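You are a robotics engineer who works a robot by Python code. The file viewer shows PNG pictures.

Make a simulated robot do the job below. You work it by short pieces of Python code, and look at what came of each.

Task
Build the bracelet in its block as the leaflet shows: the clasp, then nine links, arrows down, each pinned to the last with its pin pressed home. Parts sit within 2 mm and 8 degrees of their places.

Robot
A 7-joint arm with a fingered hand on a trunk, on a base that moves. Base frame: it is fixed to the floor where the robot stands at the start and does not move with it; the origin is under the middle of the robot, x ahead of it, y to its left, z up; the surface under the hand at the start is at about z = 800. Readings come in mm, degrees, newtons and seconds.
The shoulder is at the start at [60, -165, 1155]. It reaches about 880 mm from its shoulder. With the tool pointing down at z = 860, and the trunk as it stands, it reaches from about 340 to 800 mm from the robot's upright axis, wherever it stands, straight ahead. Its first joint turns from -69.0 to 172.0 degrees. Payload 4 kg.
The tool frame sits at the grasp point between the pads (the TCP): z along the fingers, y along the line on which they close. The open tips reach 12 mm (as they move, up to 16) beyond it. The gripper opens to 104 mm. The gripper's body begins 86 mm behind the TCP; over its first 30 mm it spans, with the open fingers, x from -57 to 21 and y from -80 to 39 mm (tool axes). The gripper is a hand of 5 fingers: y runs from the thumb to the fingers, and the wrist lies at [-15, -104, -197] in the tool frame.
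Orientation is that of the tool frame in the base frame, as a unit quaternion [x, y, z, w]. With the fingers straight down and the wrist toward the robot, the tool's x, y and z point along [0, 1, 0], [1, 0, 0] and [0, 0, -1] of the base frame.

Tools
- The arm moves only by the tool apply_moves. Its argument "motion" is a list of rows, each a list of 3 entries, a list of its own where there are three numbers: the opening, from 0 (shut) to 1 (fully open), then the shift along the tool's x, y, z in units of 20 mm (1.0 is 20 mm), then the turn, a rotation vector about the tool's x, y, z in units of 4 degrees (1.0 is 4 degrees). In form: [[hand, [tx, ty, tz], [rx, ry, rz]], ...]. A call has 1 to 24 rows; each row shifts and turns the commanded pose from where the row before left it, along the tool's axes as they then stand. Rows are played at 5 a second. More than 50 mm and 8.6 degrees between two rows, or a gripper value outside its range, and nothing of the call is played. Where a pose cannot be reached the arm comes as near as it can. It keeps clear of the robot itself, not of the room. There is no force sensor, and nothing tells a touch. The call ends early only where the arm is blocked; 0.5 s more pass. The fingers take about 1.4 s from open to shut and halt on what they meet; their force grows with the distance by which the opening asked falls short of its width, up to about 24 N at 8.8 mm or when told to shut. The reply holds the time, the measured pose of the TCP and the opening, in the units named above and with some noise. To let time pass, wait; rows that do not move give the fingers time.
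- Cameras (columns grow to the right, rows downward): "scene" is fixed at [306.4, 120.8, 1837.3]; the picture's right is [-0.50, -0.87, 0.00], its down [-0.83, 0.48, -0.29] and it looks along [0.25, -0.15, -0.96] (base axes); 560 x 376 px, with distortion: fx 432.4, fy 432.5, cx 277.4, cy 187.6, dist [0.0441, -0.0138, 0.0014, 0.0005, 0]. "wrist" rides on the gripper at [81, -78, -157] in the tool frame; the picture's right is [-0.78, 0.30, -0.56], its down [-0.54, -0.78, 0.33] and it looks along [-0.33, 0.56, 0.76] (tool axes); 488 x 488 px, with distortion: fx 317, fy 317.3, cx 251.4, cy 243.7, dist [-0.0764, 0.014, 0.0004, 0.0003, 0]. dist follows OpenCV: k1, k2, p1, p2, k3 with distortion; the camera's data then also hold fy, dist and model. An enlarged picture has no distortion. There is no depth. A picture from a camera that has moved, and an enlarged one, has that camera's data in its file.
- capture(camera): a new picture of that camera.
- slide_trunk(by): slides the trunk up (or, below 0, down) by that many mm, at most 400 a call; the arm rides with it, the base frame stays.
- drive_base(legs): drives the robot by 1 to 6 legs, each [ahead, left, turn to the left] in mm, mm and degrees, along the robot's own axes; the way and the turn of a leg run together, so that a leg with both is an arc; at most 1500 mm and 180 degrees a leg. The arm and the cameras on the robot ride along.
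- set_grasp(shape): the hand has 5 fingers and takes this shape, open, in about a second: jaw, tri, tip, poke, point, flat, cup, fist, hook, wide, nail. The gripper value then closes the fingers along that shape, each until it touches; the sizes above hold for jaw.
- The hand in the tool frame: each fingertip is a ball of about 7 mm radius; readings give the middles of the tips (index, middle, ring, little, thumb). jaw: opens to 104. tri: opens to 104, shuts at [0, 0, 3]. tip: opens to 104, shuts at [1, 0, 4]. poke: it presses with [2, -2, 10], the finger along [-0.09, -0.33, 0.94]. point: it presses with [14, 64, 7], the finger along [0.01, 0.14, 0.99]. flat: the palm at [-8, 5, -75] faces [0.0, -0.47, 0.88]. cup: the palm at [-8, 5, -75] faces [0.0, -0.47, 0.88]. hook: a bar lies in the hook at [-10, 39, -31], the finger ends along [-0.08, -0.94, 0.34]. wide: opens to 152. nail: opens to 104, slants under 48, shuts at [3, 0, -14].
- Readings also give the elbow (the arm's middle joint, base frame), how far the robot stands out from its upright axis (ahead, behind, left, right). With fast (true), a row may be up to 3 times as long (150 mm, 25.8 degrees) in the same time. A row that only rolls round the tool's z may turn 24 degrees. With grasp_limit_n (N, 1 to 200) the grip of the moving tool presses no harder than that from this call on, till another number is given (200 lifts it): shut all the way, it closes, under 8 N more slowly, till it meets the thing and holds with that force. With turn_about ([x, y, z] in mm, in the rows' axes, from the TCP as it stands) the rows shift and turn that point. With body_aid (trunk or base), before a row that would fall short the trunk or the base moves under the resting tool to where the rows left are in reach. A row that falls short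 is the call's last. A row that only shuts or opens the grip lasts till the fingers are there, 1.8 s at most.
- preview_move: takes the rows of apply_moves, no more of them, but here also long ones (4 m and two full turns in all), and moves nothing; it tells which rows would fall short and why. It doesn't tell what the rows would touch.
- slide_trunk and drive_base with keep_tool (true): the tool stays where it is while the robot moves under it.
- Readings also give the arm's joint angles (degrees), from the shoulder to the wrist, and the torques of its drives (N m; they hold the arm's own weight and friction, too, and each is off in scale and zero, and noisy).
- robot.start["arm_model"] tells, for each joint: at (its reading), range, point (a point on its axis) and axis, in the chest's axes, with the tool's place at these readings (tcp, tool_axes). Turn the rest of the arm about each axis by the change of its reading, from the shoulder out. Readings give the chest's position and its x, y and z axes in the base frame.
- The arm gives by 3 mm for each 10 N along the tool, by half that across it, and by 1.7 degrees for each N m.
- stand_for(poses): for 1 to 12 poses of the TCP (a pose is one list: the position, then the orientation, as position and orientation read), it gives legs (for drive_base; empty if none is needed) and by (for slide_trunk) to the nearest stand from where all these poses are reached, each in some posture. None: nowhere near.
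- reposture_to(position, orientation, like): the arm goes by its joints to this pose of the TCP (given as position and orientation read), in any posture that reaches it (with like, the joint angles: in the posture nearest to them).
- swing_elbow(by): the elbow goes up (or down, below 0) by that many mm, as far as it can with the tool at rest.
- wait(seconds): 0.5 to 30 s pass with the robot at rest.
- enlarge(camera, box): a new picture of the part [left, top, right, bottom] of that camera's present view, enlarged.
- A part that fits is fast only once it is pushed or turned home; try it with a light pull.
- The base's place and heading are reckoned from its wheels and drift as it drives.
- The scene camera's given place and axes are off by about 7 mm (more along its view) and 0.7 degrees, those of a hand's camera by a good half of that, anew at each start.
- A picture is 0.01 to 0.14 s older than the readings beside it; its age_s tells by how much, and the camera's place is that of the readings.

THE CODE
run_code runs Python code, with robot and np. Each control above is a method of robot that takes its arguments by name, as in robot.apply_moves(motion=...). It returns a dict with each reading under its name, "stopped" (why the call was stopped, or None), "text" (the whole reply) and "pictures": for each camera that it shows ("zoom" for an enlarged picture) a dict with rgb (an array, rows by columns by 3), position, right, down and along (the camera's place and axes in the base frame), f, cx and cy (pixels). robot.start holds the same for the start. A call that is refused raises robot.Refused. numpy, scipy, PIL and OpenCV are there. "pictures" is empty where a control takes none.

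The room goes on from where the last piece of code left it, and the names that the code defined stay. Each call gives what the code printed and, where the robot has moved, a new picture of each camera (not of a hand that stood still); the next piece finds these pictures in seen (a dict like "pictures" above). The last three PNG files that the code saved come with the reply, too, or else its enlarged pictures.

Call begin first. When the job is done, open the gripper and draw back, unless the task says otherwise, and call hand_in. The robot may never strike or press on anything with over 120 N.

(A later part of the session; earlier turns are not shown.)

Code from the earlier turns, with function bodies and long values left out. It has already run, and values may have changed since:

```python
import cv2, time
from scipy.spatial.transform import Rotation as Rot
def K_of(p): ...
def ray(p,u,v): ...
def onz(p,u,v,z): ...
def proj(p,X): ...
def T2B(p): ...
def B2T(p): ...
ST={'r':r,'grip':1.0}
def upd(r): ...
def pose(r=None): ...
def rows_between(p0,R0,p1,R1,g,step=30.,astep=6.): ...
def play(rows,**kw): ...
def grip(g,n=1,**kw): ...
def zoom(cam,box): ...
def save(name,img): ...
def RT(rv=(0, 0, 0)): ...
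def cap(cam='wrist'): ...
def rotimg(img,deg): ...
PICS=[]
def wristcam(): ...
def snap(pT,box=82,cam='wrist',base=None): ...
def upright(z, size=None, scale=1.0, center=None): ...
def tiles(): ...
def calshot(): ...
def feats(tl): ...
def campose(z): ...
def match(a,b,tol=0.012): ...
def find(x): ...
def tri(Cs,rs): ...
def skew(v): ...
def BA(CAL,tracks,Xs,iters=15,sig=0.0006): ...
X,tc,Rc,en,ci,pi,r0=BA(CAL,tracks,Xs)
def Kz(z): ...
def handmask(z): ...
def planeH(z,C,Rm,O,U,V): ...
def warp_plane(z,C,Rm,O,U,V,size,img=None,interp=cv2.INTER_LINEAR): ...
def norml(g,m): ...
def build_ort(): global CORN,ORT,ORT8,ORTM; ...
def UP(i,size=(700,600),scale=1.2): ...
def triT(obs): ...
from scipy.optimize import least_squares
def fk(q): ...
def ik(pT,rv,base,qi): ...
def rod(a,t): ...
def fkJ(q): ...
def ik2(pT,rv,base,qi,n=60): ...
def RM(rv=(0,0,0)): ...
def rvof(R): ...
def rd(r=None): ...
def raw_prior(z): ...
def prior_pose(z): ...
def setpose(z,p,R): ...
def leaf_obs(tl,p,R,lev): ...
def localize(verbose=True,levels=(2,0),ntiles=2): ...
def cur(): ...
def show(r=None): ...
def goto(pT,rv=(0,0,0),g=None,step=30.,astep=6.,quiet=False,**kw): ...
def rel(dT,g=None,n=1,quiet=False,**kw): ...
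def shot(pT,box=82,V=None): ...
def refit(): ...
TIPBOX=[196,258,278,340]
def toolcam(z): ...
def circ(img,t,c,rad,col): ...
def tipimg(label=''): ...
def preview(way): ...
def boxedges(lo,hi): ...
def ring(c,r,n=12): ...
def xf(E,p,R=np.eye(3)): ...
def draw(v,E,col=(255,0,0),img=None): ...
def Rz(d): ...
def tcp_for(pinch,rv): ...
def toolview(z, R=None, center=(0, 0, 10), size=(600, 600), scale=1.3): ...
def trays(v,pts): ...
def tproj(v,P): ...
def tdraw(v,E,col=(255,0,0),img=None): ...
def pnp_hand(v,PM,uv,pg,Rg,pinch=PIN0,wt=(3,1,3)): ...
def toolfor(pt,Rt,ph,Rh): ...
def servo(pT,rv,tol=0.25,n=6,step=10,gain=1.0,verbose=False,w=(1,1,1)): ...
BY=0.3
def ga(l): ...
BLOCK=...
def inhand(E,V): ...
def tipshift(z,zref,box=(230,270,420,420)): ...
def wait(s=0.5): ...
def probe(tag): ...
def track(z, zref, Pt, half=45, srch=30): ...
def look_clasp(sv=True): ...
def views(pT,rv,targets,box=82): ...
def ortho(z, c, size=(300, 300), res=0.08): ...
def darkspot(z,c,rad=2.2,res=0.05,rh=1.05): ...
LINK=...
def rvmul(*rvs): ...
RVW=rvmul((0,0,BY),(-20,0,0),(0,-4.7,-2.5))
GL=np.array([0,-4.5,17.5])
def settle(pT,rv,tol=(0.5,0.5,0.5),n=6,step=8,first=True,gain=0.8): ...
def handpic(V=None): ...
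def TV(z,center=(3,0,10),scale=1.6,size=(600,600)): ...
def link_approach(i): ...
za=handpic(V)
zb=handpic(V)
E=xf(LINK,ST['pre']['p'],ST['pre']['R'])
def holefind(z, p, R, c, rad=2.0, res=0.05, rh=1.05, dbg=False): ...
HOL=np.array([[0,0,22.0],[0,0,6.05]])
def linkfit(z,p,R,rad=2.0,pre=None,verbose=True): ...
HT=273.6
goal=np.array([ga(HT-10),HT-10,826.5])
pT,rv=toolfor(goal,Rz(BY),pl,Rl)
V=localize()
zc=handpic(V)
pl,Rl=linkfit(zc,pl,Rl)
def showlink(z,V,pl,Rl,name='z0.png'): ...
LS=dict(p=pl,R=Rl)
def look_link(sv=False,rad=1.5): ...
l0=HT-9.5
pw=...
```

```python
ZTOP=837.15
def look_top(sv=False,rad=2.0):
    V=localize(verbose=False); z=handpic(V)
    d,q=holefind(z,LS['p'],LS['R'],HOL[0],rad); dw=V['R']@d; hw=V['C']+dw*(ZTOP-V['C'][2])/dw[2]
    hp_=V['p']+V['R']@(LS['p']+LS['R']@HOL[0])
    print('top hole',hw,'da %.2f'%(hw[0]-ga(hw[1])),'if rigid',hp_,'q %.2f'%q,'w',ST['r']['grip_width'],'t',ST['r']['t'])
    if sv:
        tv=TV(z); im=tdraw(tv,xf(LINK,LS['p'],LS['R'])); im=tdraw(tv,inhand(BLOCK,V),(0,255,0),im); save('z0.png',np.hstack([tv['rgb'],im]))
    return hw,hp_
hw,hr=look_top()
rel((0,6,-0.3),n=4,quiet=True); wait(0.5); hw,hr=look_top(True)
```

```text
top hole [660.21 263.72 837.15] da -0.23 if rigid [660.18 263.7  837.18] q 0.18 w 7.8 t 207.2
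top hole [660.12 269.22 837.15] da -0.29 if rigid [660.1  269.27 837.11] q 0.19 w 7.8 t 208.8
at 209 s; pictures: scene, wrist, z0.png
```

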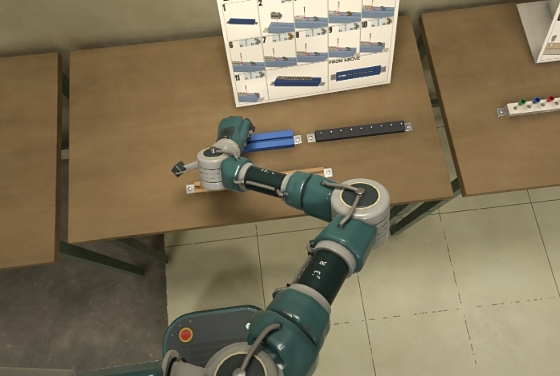

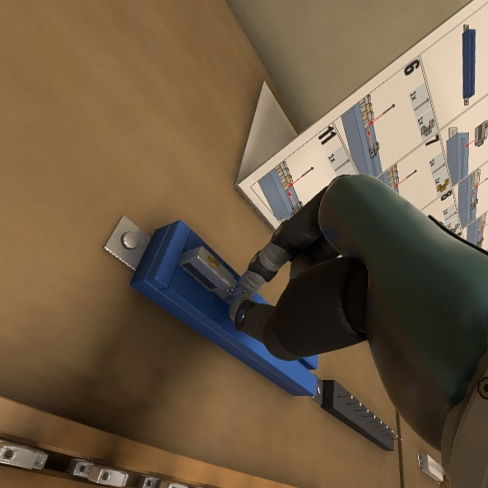

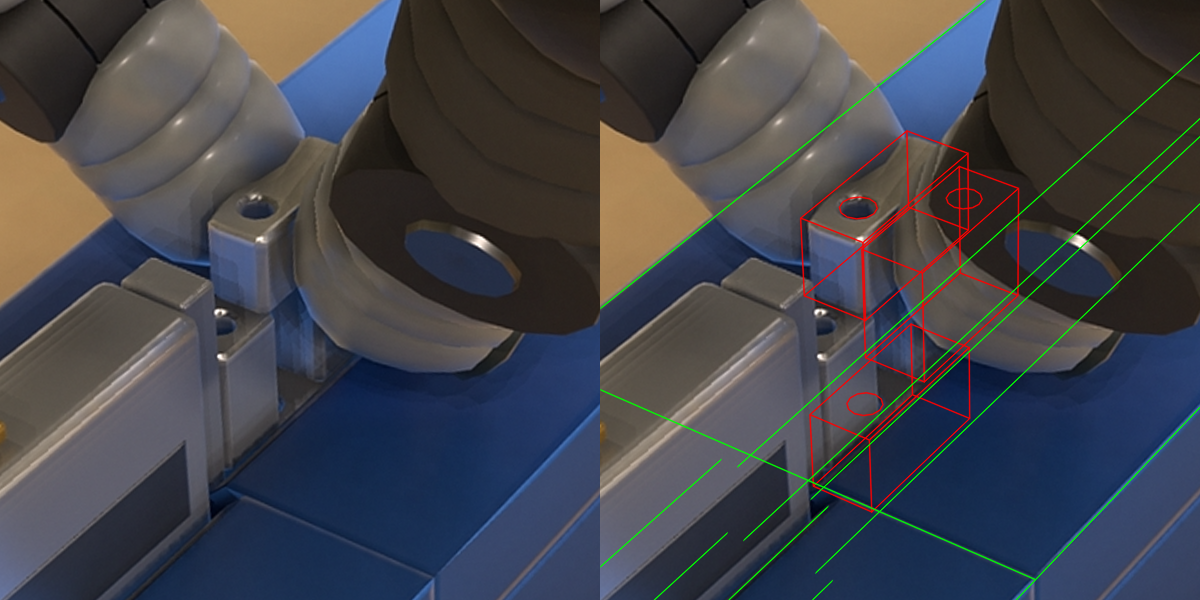

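```python
rel((0,HT+0.2-hw[1],0),n=3,quiet=True); wait(0.5); hw,hr=look_top(True)
```

```text
top hole [659.66 273.91 837.15] da -0.72 if rigid [659.61 273.97 837.03] q 0.19 w 7.8 t 210.3
at 210 s; pictures: scene, wrist, z0.png
```

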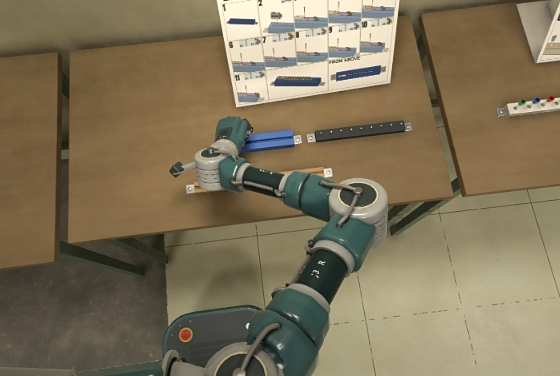

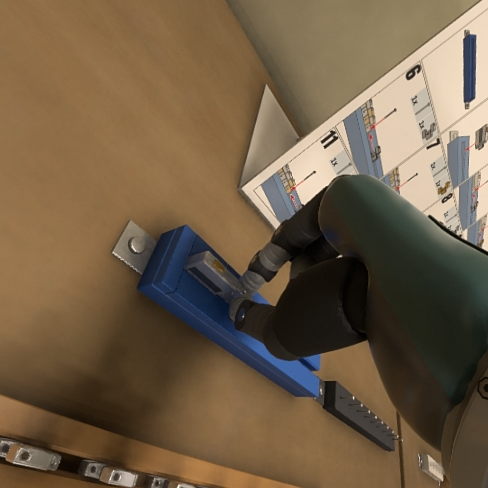

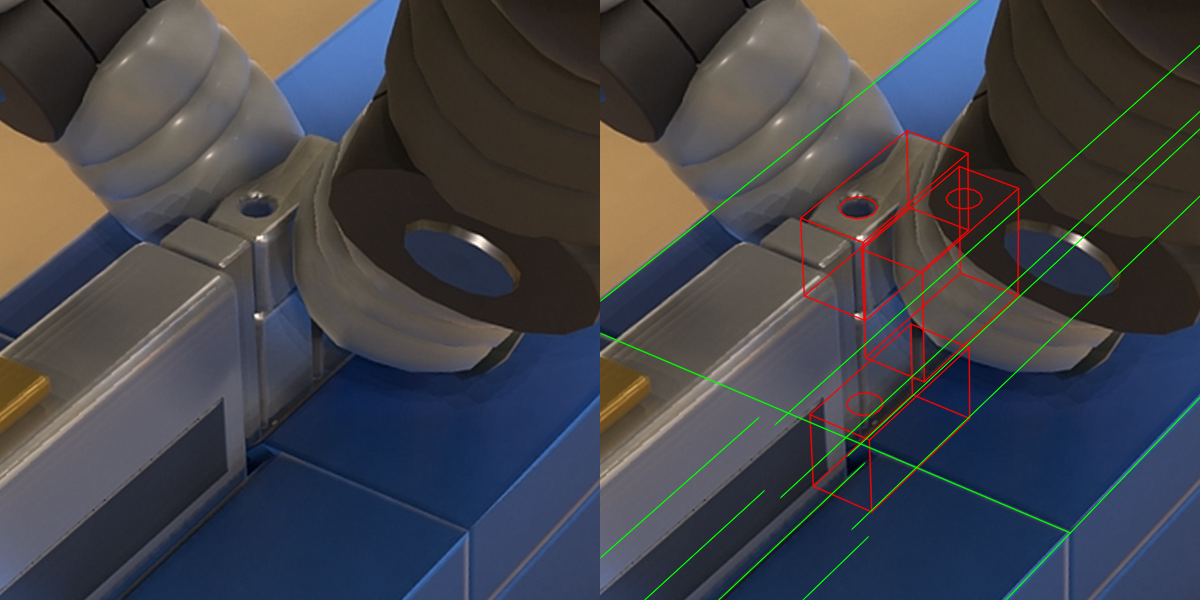

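```python
rel((0.6,0,0),quiet=True); wait(0.5); hw,hr=look_top()
grip(0.15); rel((0,0,35),n=3,quiet=True)
RVD=np.array([0,18.,0])
def lookdown(l,zt=885,name='z0.png'):
    pT=np.array([ga(l),l,0])-RM(RVD)@tc; pT[2]=zt
    goto(pT,RVD,quiet=True); wait(0.5); V=localize(); z=shot((ga(l),l,832))
    return z
z=lookdown(HT); h,q=darkspot(z,(ga(HT),HT,ZTOP)); h2,q2=darkspot(z,(ga(HT-12),HT-12,830.7)); print(h,q,h2,q2,z['C'],z['id'])
save('z0.png',ortho(z,(ga(HT),HT-2,ZTOP),(700,350),0.05))
```

```text
top hole [660.63 273.05 837.15] da 0.24 if rigid [660.47 273.16 837.33] q 0.17 w 7.8 t 211.2
LOC [688.82 196.27 887.96] rv [ 0.04 17.74  0.39] n 154 sd [0.02 0.03 0.06] vs prior [-0.44  1.18 -0.03] res 0.06
[660.63 273.5  837.15] 1.0192072 [660.79 261.45 830.7 ] 1.0429415 [ 660.09  274.29 1061.97] 51
at 216 s; pictures: scene, wrist, z0.png
```

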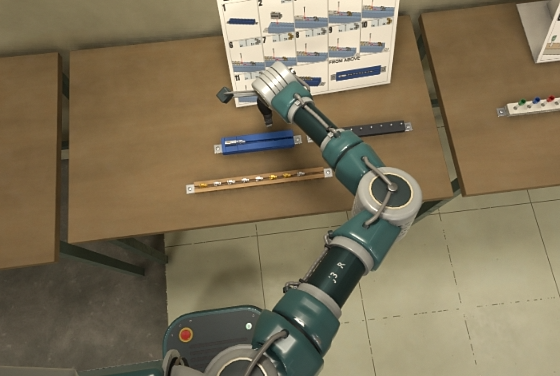

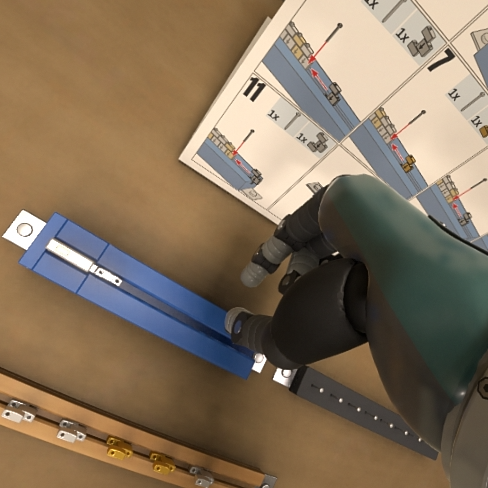

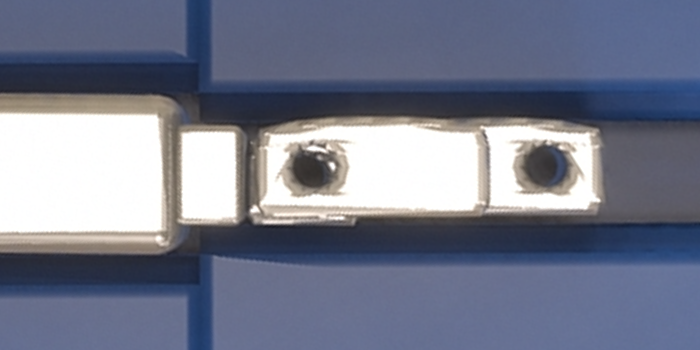

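```python
def headfind(z,c,rad=2.5,res=0.05):
    # bright round head near c (plane z=c[2])
    n=int((rad+3)*2/res)|1; im=ortho(z,c,(n,n),res).astype(np.float32); g=np.minimum(im[...,2],130)
    k=int(2.9/res); yy,xx=np.mgrid[-k:k+1,-k:k+1]*res; rr=np.hypot(xx,yy)
    ker=(rr<2.0)/(rr<2.0).sum()-((rr>2.15)&(rr<2.9))/((rr>2.15)&(rr<2.9)).sum()
    s=cv2.filter2D(g,-1,ker.astype(np.float32)); yy,xx=(np.mgrid[0:n,0:n]-(n-1)/2)*res; s[np.hypot(xx,yy)>rad]=-999
    j=np.unravel_index(s.argmax(),s.shape); return np.array([c[0]-yy[j],c[1]-xx[j],c[2]]),float(s.max())
PN={}
for i in range(9):
    c=np.array([661.5,62.68-26*i,828.4]); out=[]
    for k in (3,4,5,6,7,8,13,14):
        z=PICS[k]; uv=proj(z,T2B(c))[0]
        if (uv>40).all() and (uv<448).all():
            h,q=headfind(z,c); out.append(h); 
    PN[i]=np.median(out,0) if out else c; print(i,PN[i],len(out),np.ptp(out,axis=0) if out else '')
def pinmodel(Lp=23.5):  # origin at head centre
    E=[(np.array([0,0,0.]),np.array([0,0,-Lp]))]+ring((0,0,0),2.05)
    return E
GP=np.array([0,0,-4.8])
def pin_approach(i,g=0.12):
    tg=tcp_for(PN[i]+GP,RVW)
    p,R=cur()
    if p[2]<866: rel((0,0,870-p[2]),n=2,quiet=True)
    goto(tg+[0,0,48],RVW,g=g,quiet=True); goto(tg+[0,0,16],RVW,step=15,quiet=True); wait(0.5); V=localize()
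    V=settle(tg,RVW,tol=(0.5,0.3,0.5),n=8)
    z=handpic(V); tv=TV(z); im=tdraw(tv,inhand(xf(pinmodel(13.4),PN[i]),V))
    save('z0.png',np.hstack([tv['rgb'],im]))
    ST['pre']=dict(z=z,p=V['R'].T@(PN[i]-V['p']),R=V['R'].T@np.eye(3))
pin_approach(0); print(ST['r']['joint angles'],ST['r']['fingertips'])
```

```text
0 [661.8   62.88 828.4 ] 2 [0.  0.3 0. ]
1 [661.73  36.85 828.4 ] 2 [0.05 0.25 0.  ]
2 [661.9   10.78 828.4 ] 2 [0.  0.3 0. ]
3 [662.1  -15.27 828.4 ] 3 [0.  0.3 0. ]
4 [662.15 -41.2  828.4 ] 2 [0.   0.05 0.  ]
5 [662.35 -67.37 828.4 ] 2 [0. 0. 0.]
6 [662.5  -93.27 828.4 ] 1 [0. 0. 0.]
7 [ 662.55 -119.5   828.4 ] 2 [0.   0.05 0.  ]
8 [ 662.65 -145.57  828.4 ] 1 [0. 0. 0.]
LOC [662.27  64.   840.75] rv [-20.07  -4.99  -1.2 ] n 189 sd [0.04 0.03 0.05] vs prior [-0.17  1.   -0.59] res 0.04
settle 3 err [-0.08 -0.12  0.13] drv [-0.1  -0.3   0.08] n 182 t 223.1 w 13.2
[56.1, 61.0, -89.5, 87.8, 16.6, -45.0, 62.3] [[0.9, 12.8, 4.4], [-9.0, -4.4, -47.0], [-25.3, -7.6, -55.1], [-37.5, -7.8, -62.7], [0.5, -13.4, 3.4]]
at 223 s; pictures: scene, wrist, z0.png
```

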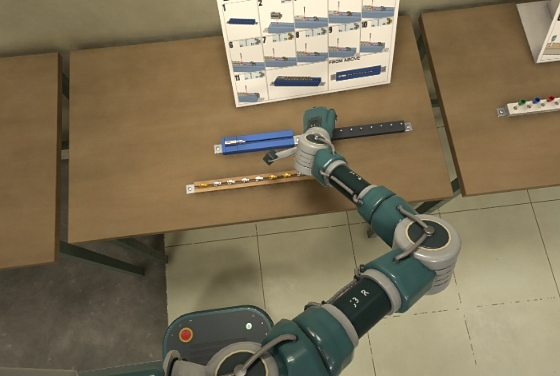

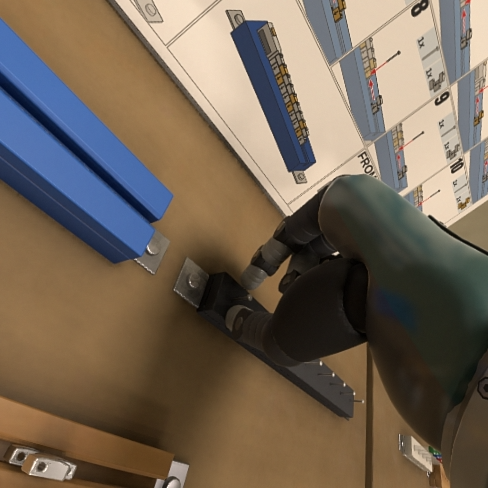

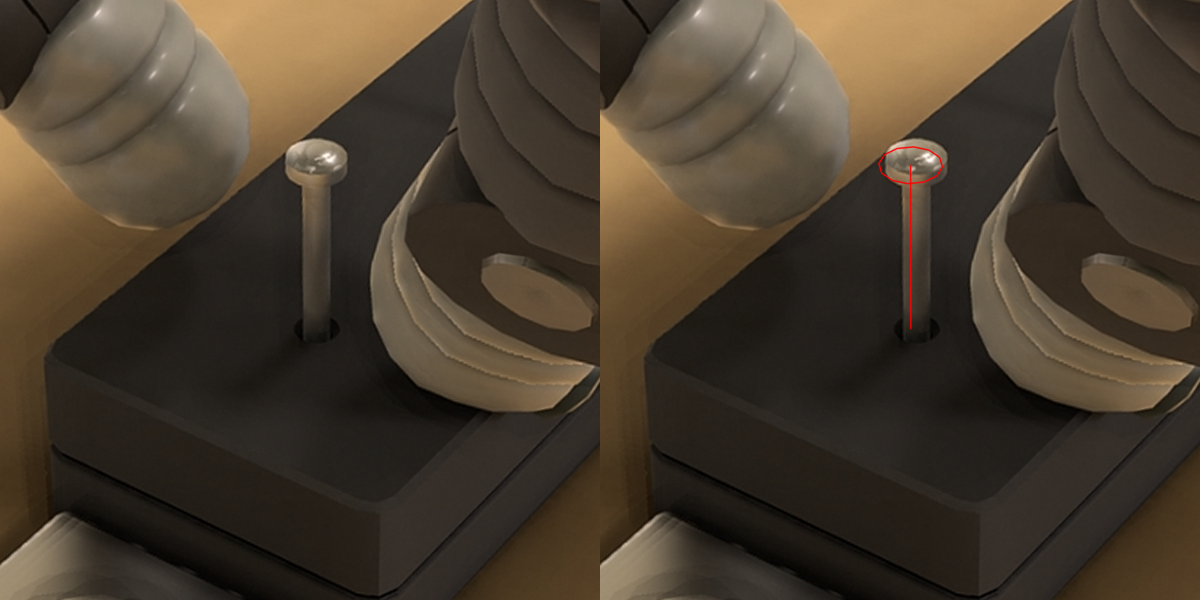

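```python
for i in PN: PN[i]=PN[i]-[0.3,0.2,0]
V=ST['V']; ST['pre']['p']=V['R'].T@(PN[0]-V['p'])
grip(0.06,grasp_limit_n=3); wait(0.5); show(); V=localize(); z1=handpic(V)
grip(0.0,grasp_limit_n=3); wait(0.5); show(); V=localize(); z2=handpic(V)
E=xf(pinmodel(13.4),ST['pre']['p'],ST['pre']['R'])
save('z0.png',np.hstack([tdraw(TV(z1),E),tdraw(TV(z2),E)]))
```

```text
t 228.8 T [661.02  62.78 827.62] rv [-20.17  -5.37  -1.33] w 12.1 tips [1.0, 9.1, 2.2] [-0.4, -12.9, 2.9] stop None 
LOC [661.39  63.28 827.23] rv [-20.07  -5.39  -1.28] n 182 sd [0.04 0.02 0.05] vs prior [ 0.68  0.1  -0.21] res 0.04
t 234.7 T [661.02  62.78 827.62] rv [-20.17  -5.37  -1.33] w 12.1 tips [1.0, 9.1, 2.2] [-0.4, -12.9, 2.9] stop None 
LOC [661.4   63.28 827.24] rv [-20.07  -5.39  -1.28] n 182 sd [0.04 0.02 0.05] vs prior [ 0.69  0.09 -0.19] res 0.04
at 237 s; pictures: scene, wrist, z0.png
```

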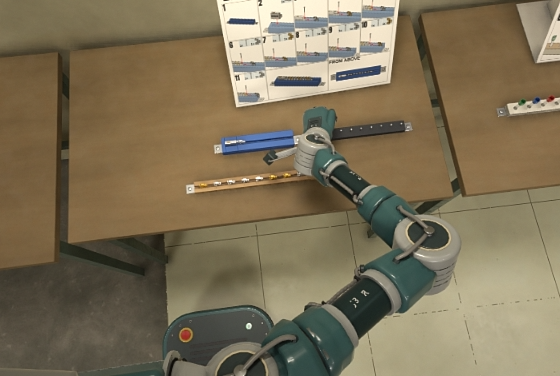

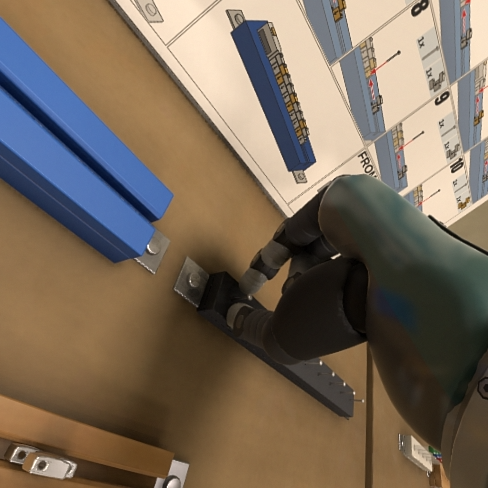

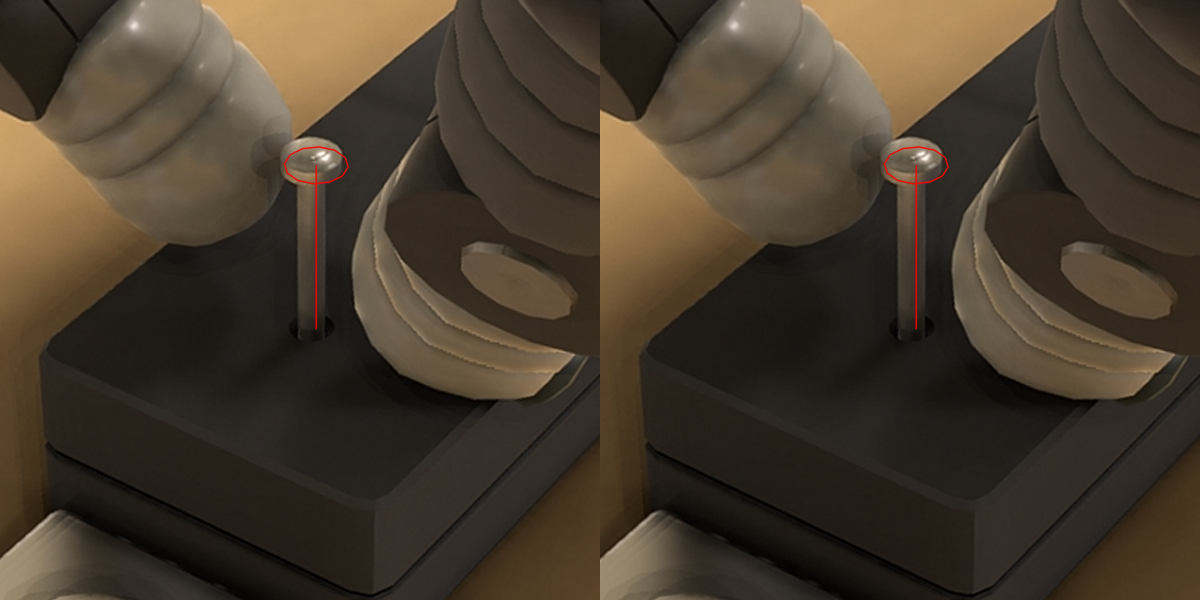

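```python
def tipsw(V=None):
    V=V or ST['V']; f=ST['r']['fingertips']; return V['p']+V['R']@np.array(f[0]), V['p']+V['R']@np.array(f[4])
print(tipsw()); print(ST['r']['text'])
grip(0.12); show()
GP=np.array([0,0,-3.2])
V=settle(tcp_for(PN[0]+GP,RVW),RVW,tol=(0.5,0.3,0.4),n=8); print(tipsw())
ST['pre']=dict(z=handpic(V),p=V['R'].T@(PN[0]-V['p']),R=V['R'].T@np.eye(3))
grip(0.0,grasp_limit_n=3); wait(0.5); show(); V=localize(); z2=handpic(V); print(tipsw())
E=xf(pinmodel(13.4),ST['pre']['p'],ST['pre']['R'])
save('z0.png',np.hstack([tdraw(TV(ST['pre']['z']),E),tdraw(TV(z2),E)]))
```

```text
(array([670.69,  63.41, 825.72]), array([648.8 ,  61.98, 823.43]))
t: 234.7
position: [633.0, -199.9, 827.1]
orientation: [0.826, 0.533, -0.12, 0.135]
grip_width: 12.1
shape: tip
fingertips: [[1.0, 9.1, 2.2], [-9.0, -2.7, -52.8], [-24.8, -6.0, -59.8], [-37.0, -6.3, -66.2], [-0.4, -12.9, 2.9]]
joint angles: [56.1, 61.0, -89.5, 87.8, 16.7, -45.0, 62.2]
joint torques: [17.22, 6.05, 4.82, 1.31, -0.67, 0.15, 0.04]
elbow: [267.5, -122.7, 1169.4]
trunk travel left (down, up): [-767.0, 143.0]
robot x, y, heading: [246.2, 381.5, -22.7]
stands out: [617.0, 240.0, 240.0, 522.0]
chest position: [245.6, 372.4, 1272.6]
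chest axes: [[0.9227, -0.3855, -0.0019], [0.3855, 0.9227, 0.0035], [0.0004, -0.004, 1.0]]
t 239.3 T [661.78  62.78 827.82] rv [-20.17  -5.37  -1.33] w 13.6 tips [1.4, 12.5, 5.1] [0.0, -13.5, 2.2] stop None 
settle 7 err [-0.02 -0.22 -0.07] drv [0.07 0.05 0.11] n 184 t 247.0 w 14.2
(array([674.49,  62.46, 824.48]), array([648.3 ,  62.29, 825.31]))
t 248.8 T [662.01  62.23 828.92] rv [-19.95  -5.08  -1.3 ] w 0.0 tips [2.1, 6.2, 4.0] [0.0, -7.5, 2.4] stop None 
LOC [661.44  62.64 828.46] rv [-19.92  -5.09  -1.25] n 184 sd [0.04 0.02 0.05] vs prior [ 0.27  0.52 -0.53] res 0.04
(array([668.02,  63.21, 824.56]), array([654.17,  61.87, 825.53]))
at 249 s; pictures: scene, wrist, z0.png
```

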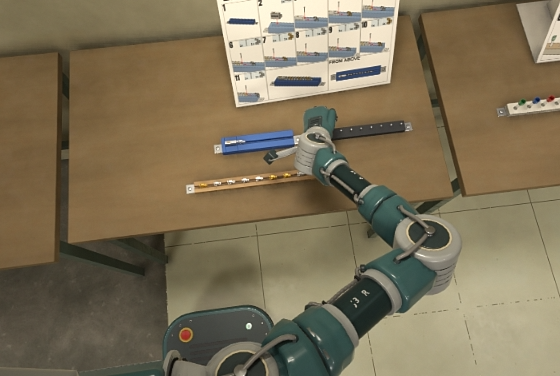

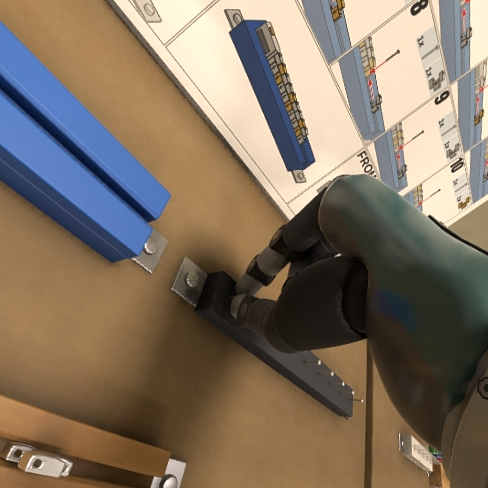

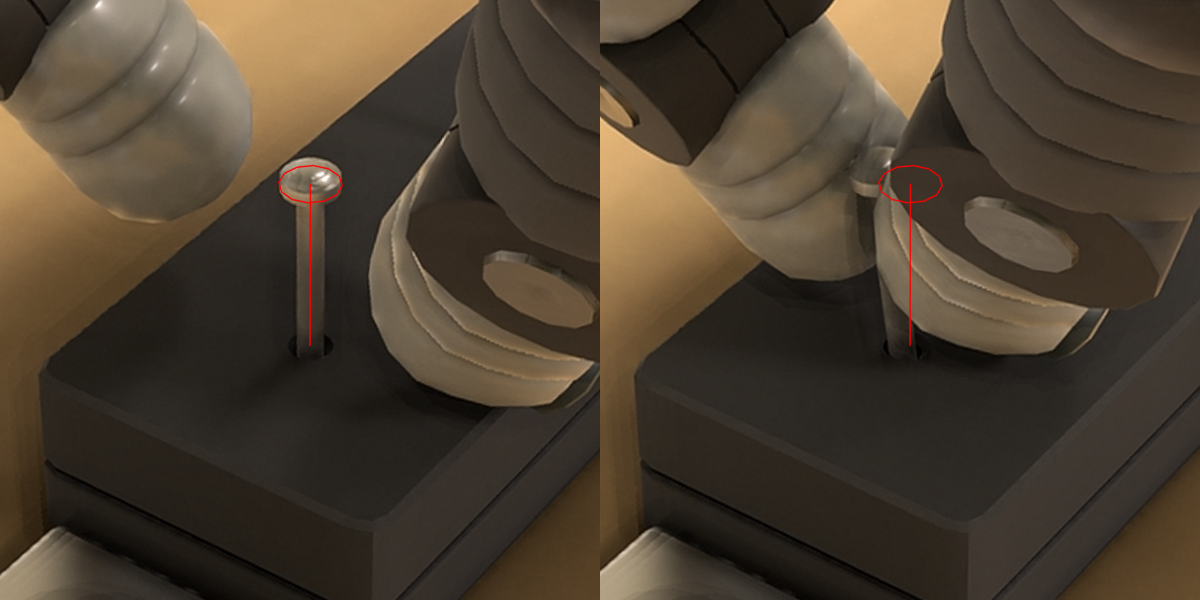

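```python
rel((-1.3,0,0),quiet=True); wait(0.5); V=localize(); z3=handpic(V); show()
rel((0,0,5),n=3,quiet=True); wait(0.5); V=localize(); z4=handpic(V); show()
rel((0,0,9),n=3,quiet=True); wait(0.5); V=localize(); z5=handpic(V); show()
save('z0.png',np.hstack([TV(z,size=(500,600),center=(4,0,12))['rgb'] for z in (z3,z4,z5)]))
```

```text
LOC [660.77  62.8  828.5 ] rv [-19.91  -5.1   -1.25] n 184 sd [0.04 0.02 0.05] vs prior [ 0.87 -0.07 -1.1 ] res 0.04
t 249.7 T [660.07  62.71 829.22] rv [-19.95  -5.08  -1.3 ] w 0.0 tips [2.1, 6.2, 4.0] [0.0, -7.5, 2.4] stop None 
LOC [660.89  63.01 833.52] rv [-19.91  -5.1   -1.24] n 186 sd [0.04 0.03 0.05] vs prior [-0.1   1.38 -0.82] res 0.04
t 251.0 T [661.29  62.15 835.42] rv [-19.95  -5.08  -1.3 ] w 0.0 tips [2.1, 6.2, 4.0] [0.0, -7.5, 2.4] stop None 
LOC [660.71  62.71 842.22] rv [-19.91  -5.1   -1.25] n 196 sd [0.04 0.03 0.05] vs prior [ 0.33  0.19 -0.9 ] res 0.04
t 252.4 T [659.88  61.88 843.12] rv [-19.95  -5.08  -1.3 ] w 0.0 tips [2.1, 6.2, 4.0] [0.0, -7.5, 2.4] stop None
at 252 s; pictures: scene, wrist, z0.png
```

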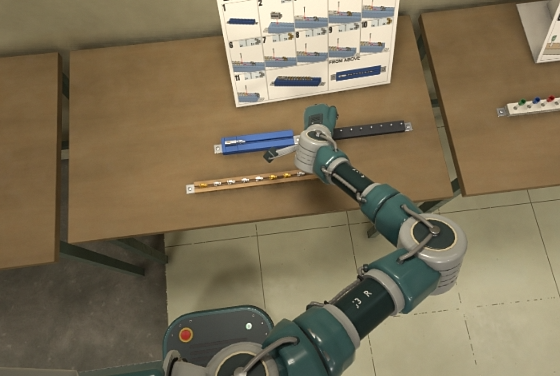

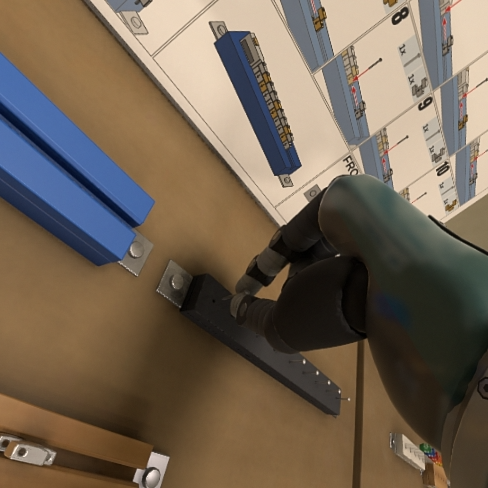

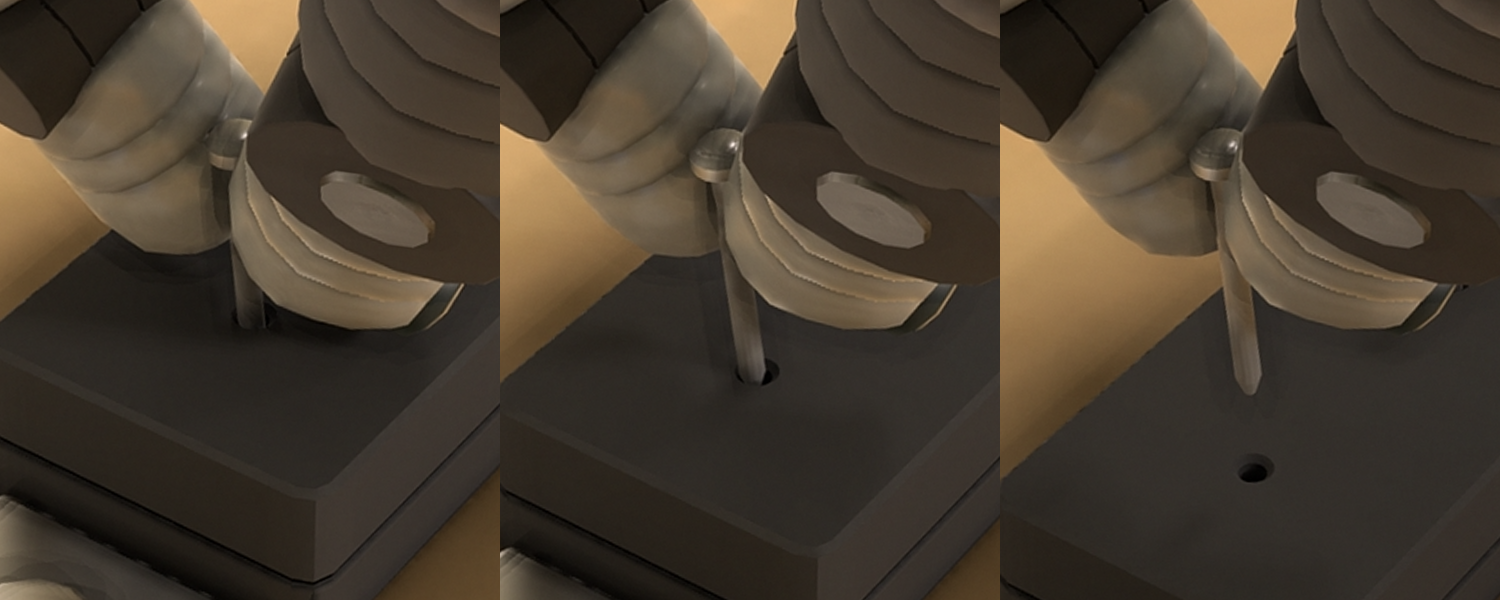

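```python
v9=UP(9)
# holder's front face: top edge, seam, bottom edge (column 300 of view 9)
o,d=ray(v9,300,499.5); o=B2T(o); d=B2T(d); Pt=o+d*(815-o[2])/d[2]; print('top edge',Pt)
for n,vv in [('seam',545),('bottom',582)]:
    o,d=ray(v9,300,vv); o=B2T(o); d=B2T(d); print(n,o+d*(Pt[0]-o[0])/d[0])
tv5=TV(z5,size=(500,700),center=(5,1,11),scale=2.4); tv4=TV(z4,size=(500,700),center=(5,1,11),scale=2.4); tv0=TV(ST['pre']['z'],size=(500,700),center=(5,1,11),scale=2.4)
def gam(im,g=0.7): return (255*(im/255.)**g).astype(np.uint8)
save('z0.png',gam(np.hstack([tv0['rgb'],tv4['rgb'],tv5['rgb']])))
print(ST['pre']['p'],ST['pre']['R'])
```

```text
top edge [646.88  59.69 815.  ]
seam [646.88  59.79 807.74]
bottom [646.88  59.88 801.65]
[-0.2  -0.08  0.27] [[ 0.04  0.94 -0.34]
 [ 1.   -0.01  0.09]
 [ 0.08 -0.34 -0.94]]
at 252 s; pictures: z0.png
```

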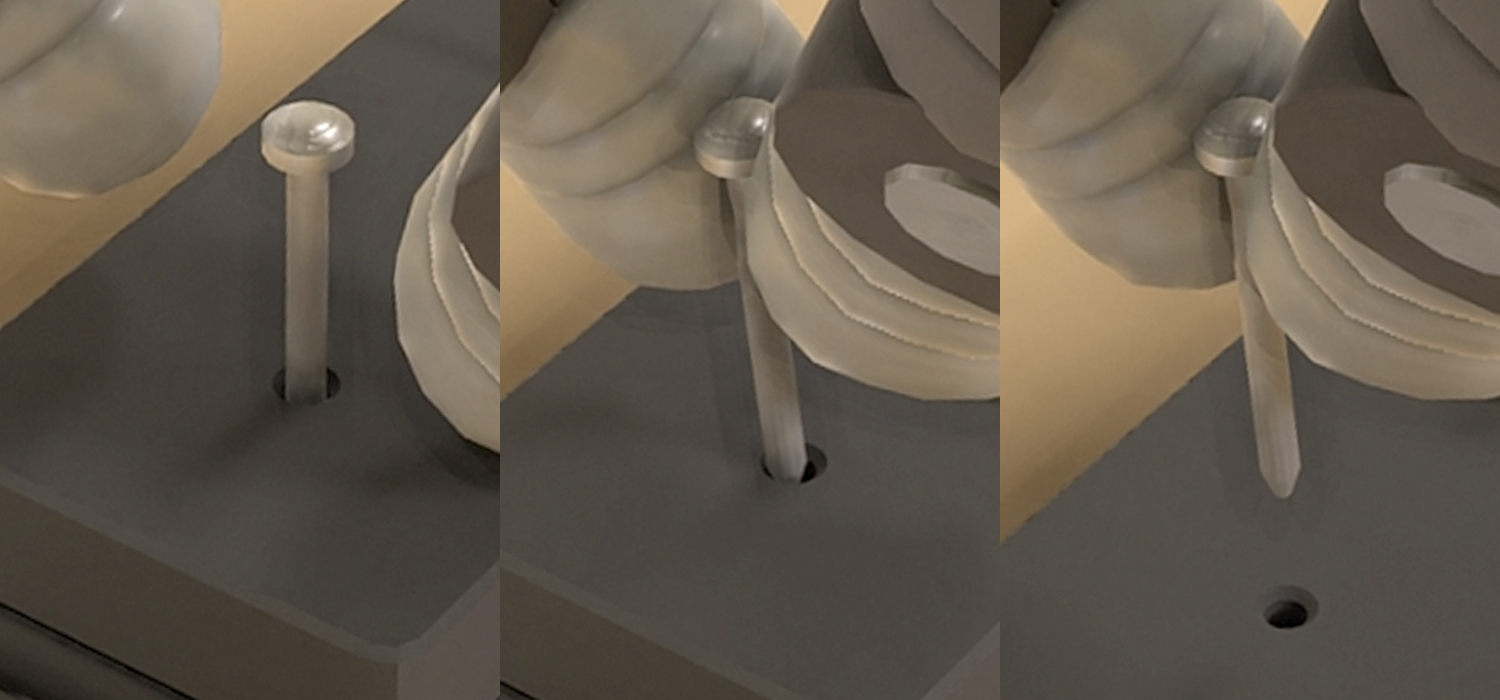

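```python
from scipy.ndimage import map_coordinates
LP=21.6
def PV(z): return toolview(z,R=RM(RVW),center=(5,1,11),size=(400,500),scale=1.6)
def grads(v,s=1.2):
    g=np.log(cv2.GaussianBlur(v['rgb'].astype(np.float32),(0,0),s)+12)
    return cv2.Sobel(g,cv2.CV_32F,1,0)/8,cv2.Sobel(g,cv2.CV_32F,0,1)/8
def outline_score(G,pts,nrm,c,srch,cap_=0.06):
    gx,gy=G; s=np.zeros((2*srch+1,2*srch+1),np.float32)
    for p_,n_ in zip(pts,nrm):
        cen=(float(c[0]+p_[0]),float(c[1]+p_[1]))
        d=cv2.getRectSubPix(gx,s.shape,cen)*n_[0]+cv2.getRectSubPix(gy,s.shape,cen)*n_[1]
        t=cv2.getRectSubPix(gx,s.shape,cen)*n_[1]-cv2.getRectSubPix(gy,s.shape,cen)*n_[0]
        s+=np.minimum(np.maximum(np.linalg.norm(d,axis=2)-np.linalg.norm(t,axis=2),0),cap_)
    return s/len(pts)/cap_
def tip_outline(ang,k=14.6,vis=7.5):
    pts=[];nr=[]
    for y in np.linspace(1.7,vis,12):
        for sg in (-1,1): pts.append((sg*0.9,-y)); nr.append((1,0))
    for y in np.linspace(0.1,1.2,5):
        for sg in (-1,1): pts.append((sg*(0.42+0.48*y/1.4),-y)); nr.append((sg*0.94,0.33))
    for t in np.radians([-50,-25,-10,0,10,25,50]): pts.append((0.4*np.sin(t),0.25*np.cos(t))); nr.append((np.sin(t)*0.6,np.cos(t)))
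    c,s=np.cos(ang),np.sin(ang); M=np.array([[c,s],[-s,c]]); nr=np.array(nr); nr/=np.linalg.norm(nr,axis=1)[:,None]
    return np.array(pts)@M.T*k,nr@M.T
def head_outline(ang,k=15.2):
    pts=[];nr=[]
    for t in np.radians(np.linspace(80,180,10)):
        pts.append((2.06*np.cos(t),-0.35-1.32*np.sin(t))); nr.append((np.cos(t)/2.06,-np.sin(t)/1.32))
    for t in np.radians(np.linspace(115,180,7)):
        pts.append((2.06*np.cos(t),0.45+1.22*np.sin(t))); nr.append((np.cos(t)/2.06,np.sin(t)/1.22))
    pts+=[(-2.06,0.)]*2; nr+=[(1,0)]*2
    c,s=np.cos(ang),np.sin(ang); M=np.array([[c,s],[-s,c]]); nr=np.array(nr,float); nr/=np.linalg.norm(nr,axis=1)[:,None]
    return np.array(pts)@M.T*k,nr@M.T
def pinfind(z,hd,tp,srch=25,asr=3,hsr=None):
    v=PV(z); G=grads(v); uh,ut=tproj(v,hd)[0],tproj(v,tp)[0]; a0=np.arctan2(ut[0]-uh[0],ut[1]-uh[1]); best=(-1,)
    for da in np.radians(np.arange(-asr,asr+0.1,1.5)):
        s=outline_score(G,*tip_outline(a0+da),ut,srch); j=np.unravel_index(s.argmax(),s.shape)
        if s.max()>best[0]: best=(s.max(),ut+[j[1]-srch,j[0]-srch],a0+da)
    hsr=hsr or srch
    s=outline_score(G,*head_outline(best[2]),uh,hsr); j=np.unravel_index(s.argmax(),s.shape); uh=uh+[j[1]-hsr,j[0]-hsr]
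    return dict(v=v,ut=best[1],ang=best[2],qt=float(best[0]),uh=uh,qh=float(s.max()))
def pinpose(F,pre,verbose=True,sz=0.4):
    dh,dt=trays(F['v'],[F['uh'],F['ut']]); R0=pre['R']; h0=pre['p']+R0@[0,0,0.3]
    def mk(x):
        h=h0+R0@x[:3]; ax=np.array([x[3],x[4],-1]); return h,h+R0@ax/np.linalg.norm(ax)*LP
    def f(x):
        h,t=mk(x); a=h-tc; b=t-tc
        return np.r_[(a-dh*(a@dh))/0.1,(b-dt*(b@dt))/0.1,(x[2]-pre.get('dz',0))/sz,x[3]/0.06,x[:2]/3]
    s=least_squares(f,np.zeros(5),x_scale=[1,1,1,.05,.05]); h,t=mk(s.x)
    if verbose: print(' pin head shift',s.x[:3],'tip lean a,l',np.degrees(s.x[3:]),'q %.2f %.2f'%(F['qt'],F['qh']),'head',h,'tip',t)
    return h,t
def pindraw(F,extra=None):
    im=gam(F['v']['rgb'],0.8).copy()
    for c,(pts,_) in ((F['ut'],tip_outline(F['ang'])),(F['uh'],head_outline(F['ang']))):
        for p_ in pts+c: cv2.circle(im,(int(round(p_[0])),int(round(p_[1]))),1,(255,0,0),-1)
    if extra is not None: im=tdraw(F['v'],extra,(0,255,0),im)
    return im
pre=ST['pre']; hd=pre['p']+pre['R']@[2,1,0.3]; tp=hd+pre['R']@[0,-2,-LP]
F=pinfind(z5,hd,tp,srch=45,asr=9); hd,tp=pinpose(F,pre); print(F['uh'],F['ut'],np.degrees(F['ang']))
save('z0.png',pindraw(F))
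```

```text
pin head shift [2.14 1.78 0.  ] tip lean a,l [-1.12 -6.7 ] q 0.99 0.84 head [ 1.45  2.07 -0.44] tip [ 6.35 -0.28 20.46]
[195.09 108.37] [221.63 344.69] 6.95397185670805
at 252 s; pictures: z0.png
```

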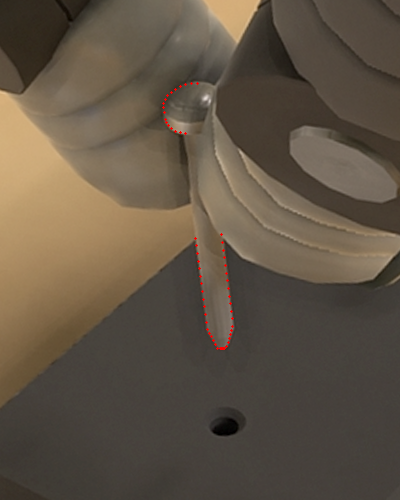

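```python
PS=dict(h=hd,t=tp)
def pin_tool(tipw,frac=1.0):
    R0=RM(RVW); ax=R0@(PS['t']-PS['h']); ax/=np.linalg.norm(ax)
    w=np.cross(ax,[0,0,-1.]); R=Rot.from_rotvec(w*frac).as_matrix()@R0
    return np.array(tipw,float)-R@PS['t'],rvof(R)
def look_pin(H=None,sv=False,srch=22,asr=3,verbose=False):
    V=localize(verbose=False); z=handpic(V); F=pinfind(z,PS['h'],PS['t'],srch=srch,asr=asr)
    PS['h'],PS['t']=pinpose(F,ST['pre'],verbose=verbose); PS['F']=F; PS['z']=z
    tw=V['p']+V['R']@PS['t']; hw=V['p']+V['R']@PS['h']; lean=np.degrees((tw-hw)[:2]/LP)
    print('tip',tw if H is None else tw-H,'lean',lean,'q %.2f %.2f'%(F['qt'],F['qh']),'px',F['uh'].round(0),F['ut'].round(0),'t',ST['r']['t'])
    if sv:
        E=None if H is None else inhand(ring(H,1.2)+[(H,H+[0,0,4.])],V)
        save('z0.png',cv2.resize(np.hstack([gam(F['v']['rgb'],0.8),pindraw(F,E)]),None,fx=1.3,fy=1.3,interpolation=cv2.INTER_CUBIC))
    return tw,lean
H=np.array([660.63,273.5,ZTOP])
rel((0,0,40),n=2,quiet=True)
pT,rv=pin_tool(H+[0,0,4]); print(pT,rv)
goto(pT+[0,0,18],rv,quiet=True,step=35); goto(pT+[0,0,2],rv,step=8,quiet=True); wait(0.5)
tw,lean=look_pin(H,True,verbose=True)
```

```text
[658.56 272.03 862.43] [-13.25  -6.08  -1.84]
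 pin head shift [ 2.86 -0.34  0.1 ] tip lean a,l [-7.4  2.6] q 0.21 0.42 head [-0.55  2.81  0.25] tip [ 7.51 -1.89 19.73]
tip [-1.38  3.32  6.36] lean [-6.53  9.5 ] q 0.21 0.42 px [205.  87.] [230. 363.] t 256.4
at 256 s; pictures: scene, wrist, z0.png
```

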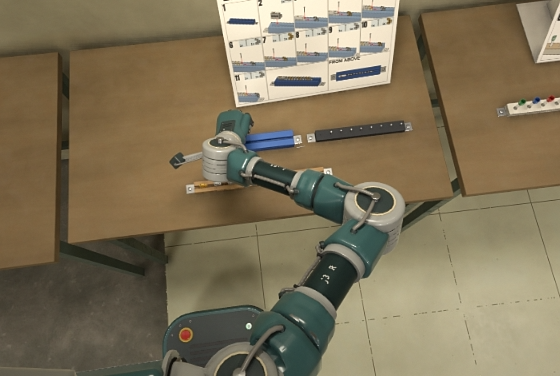

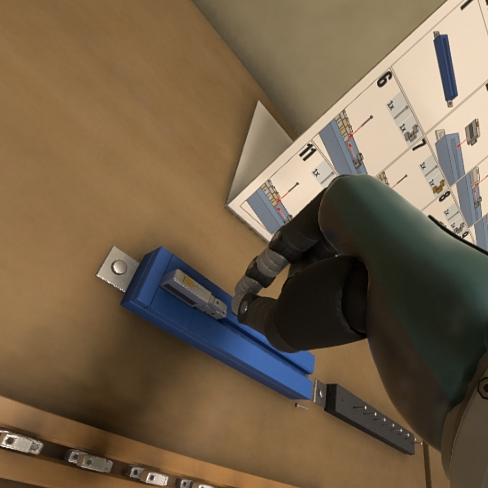

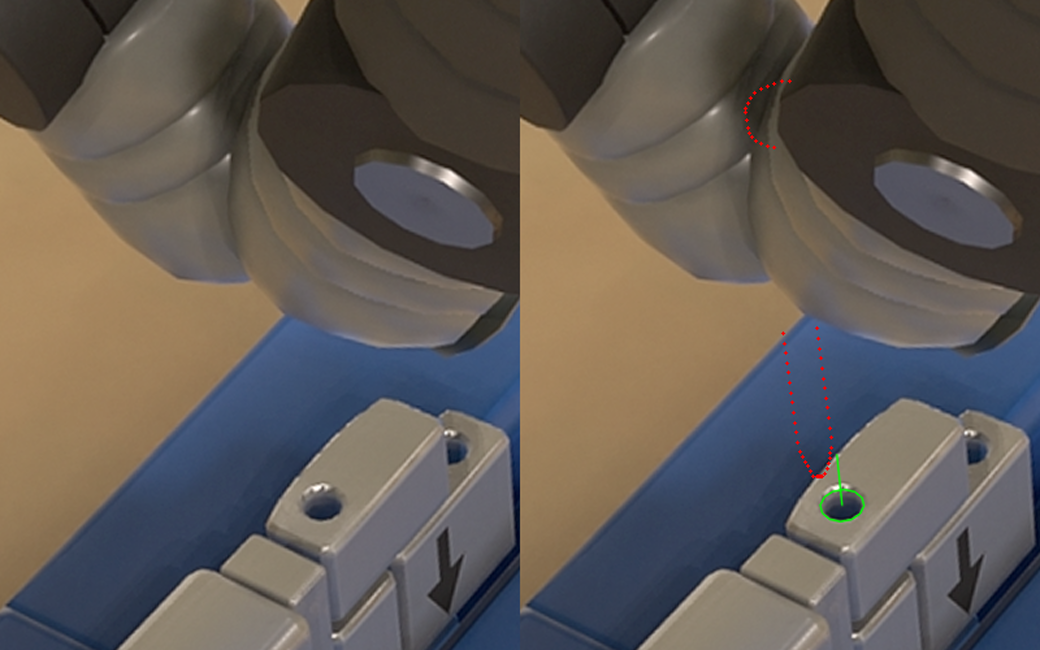

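```python
V=ST['V']; g=B2T(onz(V['base'],301,405,802)); print(g)
rel((0,0,25),n=2,g=0.15,quiet=True)
ids=views((620,g[1]-70,885),(0,0,0),[g]); 
z=PICS[ids[0]]; save('z0.png',ortho(z,(g[0],g[1],802),(700,600),0.1))
```

```text
[640.82 117.88 802.  ]
LOC [619.86  49.92 884.03] rv [-0.47 -0.11 -0.06] n 258 sd [0.02 0.04 0.07] vs prior [ 0.16  0.98 -0.06] res 0.05
[52] [61.2, 74.9, -87.7, 93.3, 55.8, -32.2, 37.6] None
at 261 s; pictures: scene, wrist, z0.png
```

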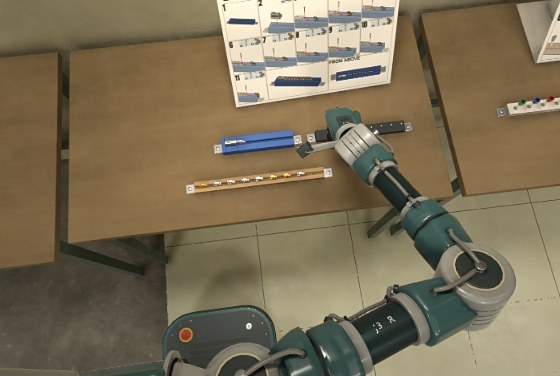

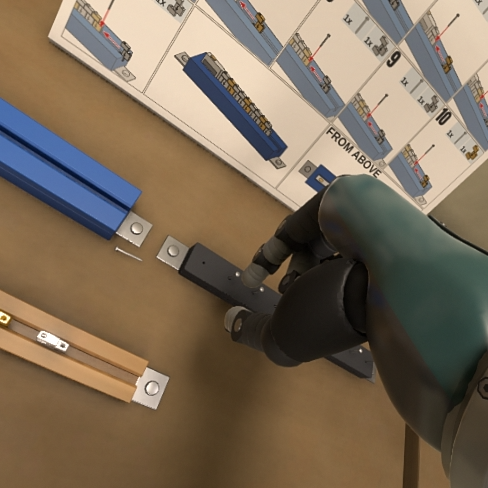

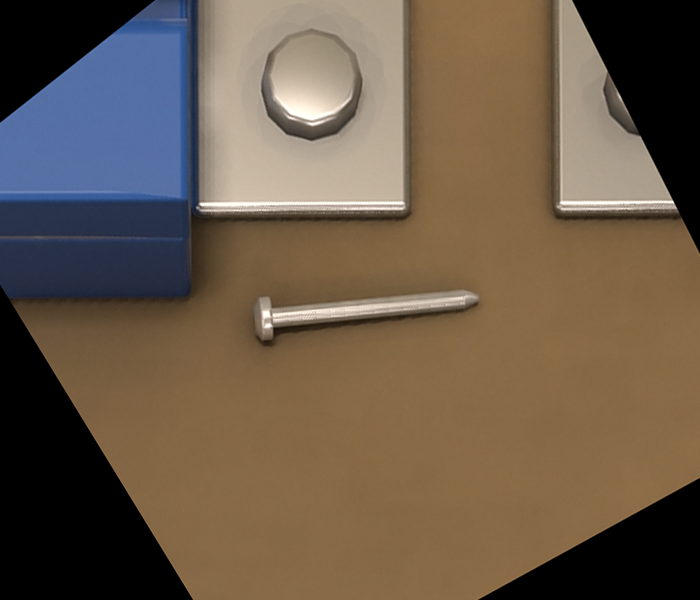

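```python
DROP=dict(id=52)
goto((600,60,920),(0,0,0),quiet=True)
ims=[]
def tipimg(label=''):
    r=ST['r']; z=zoom('wrist',TIPBOX); t=toolcam(z); im=gam(z['rgb'],0.8).copy()
    for k,col in ((0,(255,0,0)),(1,(255,255,0)),(4,(0,255,0))): circ(im,t,r['fingertips'][k],7,col)
    cv2.putText(im,f"{label} w{r['grip_width']}",(5,20),0,0.6,(255,255,255)); print(label,r['t'],r['grip_width'],r['fingertips']); return im,z
for shp in ('tri','nail'):
    upd(robot.set_grasp(shape=shp)); ST['grip']=1.0
    for g in (0.15,0.06,0.0):
        grip(g,grasp_limit_n=3); wait(0.5); ims.append(tipimg(f'{shp} {g}')[0])
save('z0.png',np.vstack([np.hstack(ims[:3]),np.hstack(ims[3:])]))
```

```text
tri 0.15 265.0 16.5 [[8.7, 14.8, 4.2], [-9.1, 15.2, 4.0], [-25.2, -6.5, -54.9], [-36.5, -9.0, -61.9], [-0.1, -15.3, 3.0]]
tri 0.06 266.4 8.0 [[8.7, 8.7, 4.3], [-9.6, 9.4, 3.0], [-24.4, -7.0, -58.7], [-35.6, -7.6, -63.9], [-0.1, -10.4, 2.3]]
tri 0.0 267.8 0.1 [[9.2, 3.2, 4.0], [-7.1, 4.4, 4.3], [-25.1, -5.6, -60.7], [-35.5, -7.2, -66.0], [0.3, -4.8, 3.1]]
nail 0.15 271.9 15.3 [[2.8, 15.6, -12.2], [-8.8, -4.1, -47.1], [-24.3, -7.0, -55.1], [-37.4, -7.9, -62.3], [1.6, -15.5, -15.6]]
nail 0.06 273.8 7.1 [[3.8, 11.2, -13.6], [-9.3, -4.5, -46.7], [-24.7, -6.9, -55.0], [-37.2, -7.1, -62.0], [2.2, -11.3, -15.4]]
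nail 0.0 275.2 0.0 [[3.7, 4.6, -14.0], [-7.9, -4.4, -53.1], [-25.1, -6.3, -60.0], [-36.1, -6.7, -65.4], [2.2, -5.8, -14.6]]
at 275 s; pictures: scene, wrist, z0.png
```

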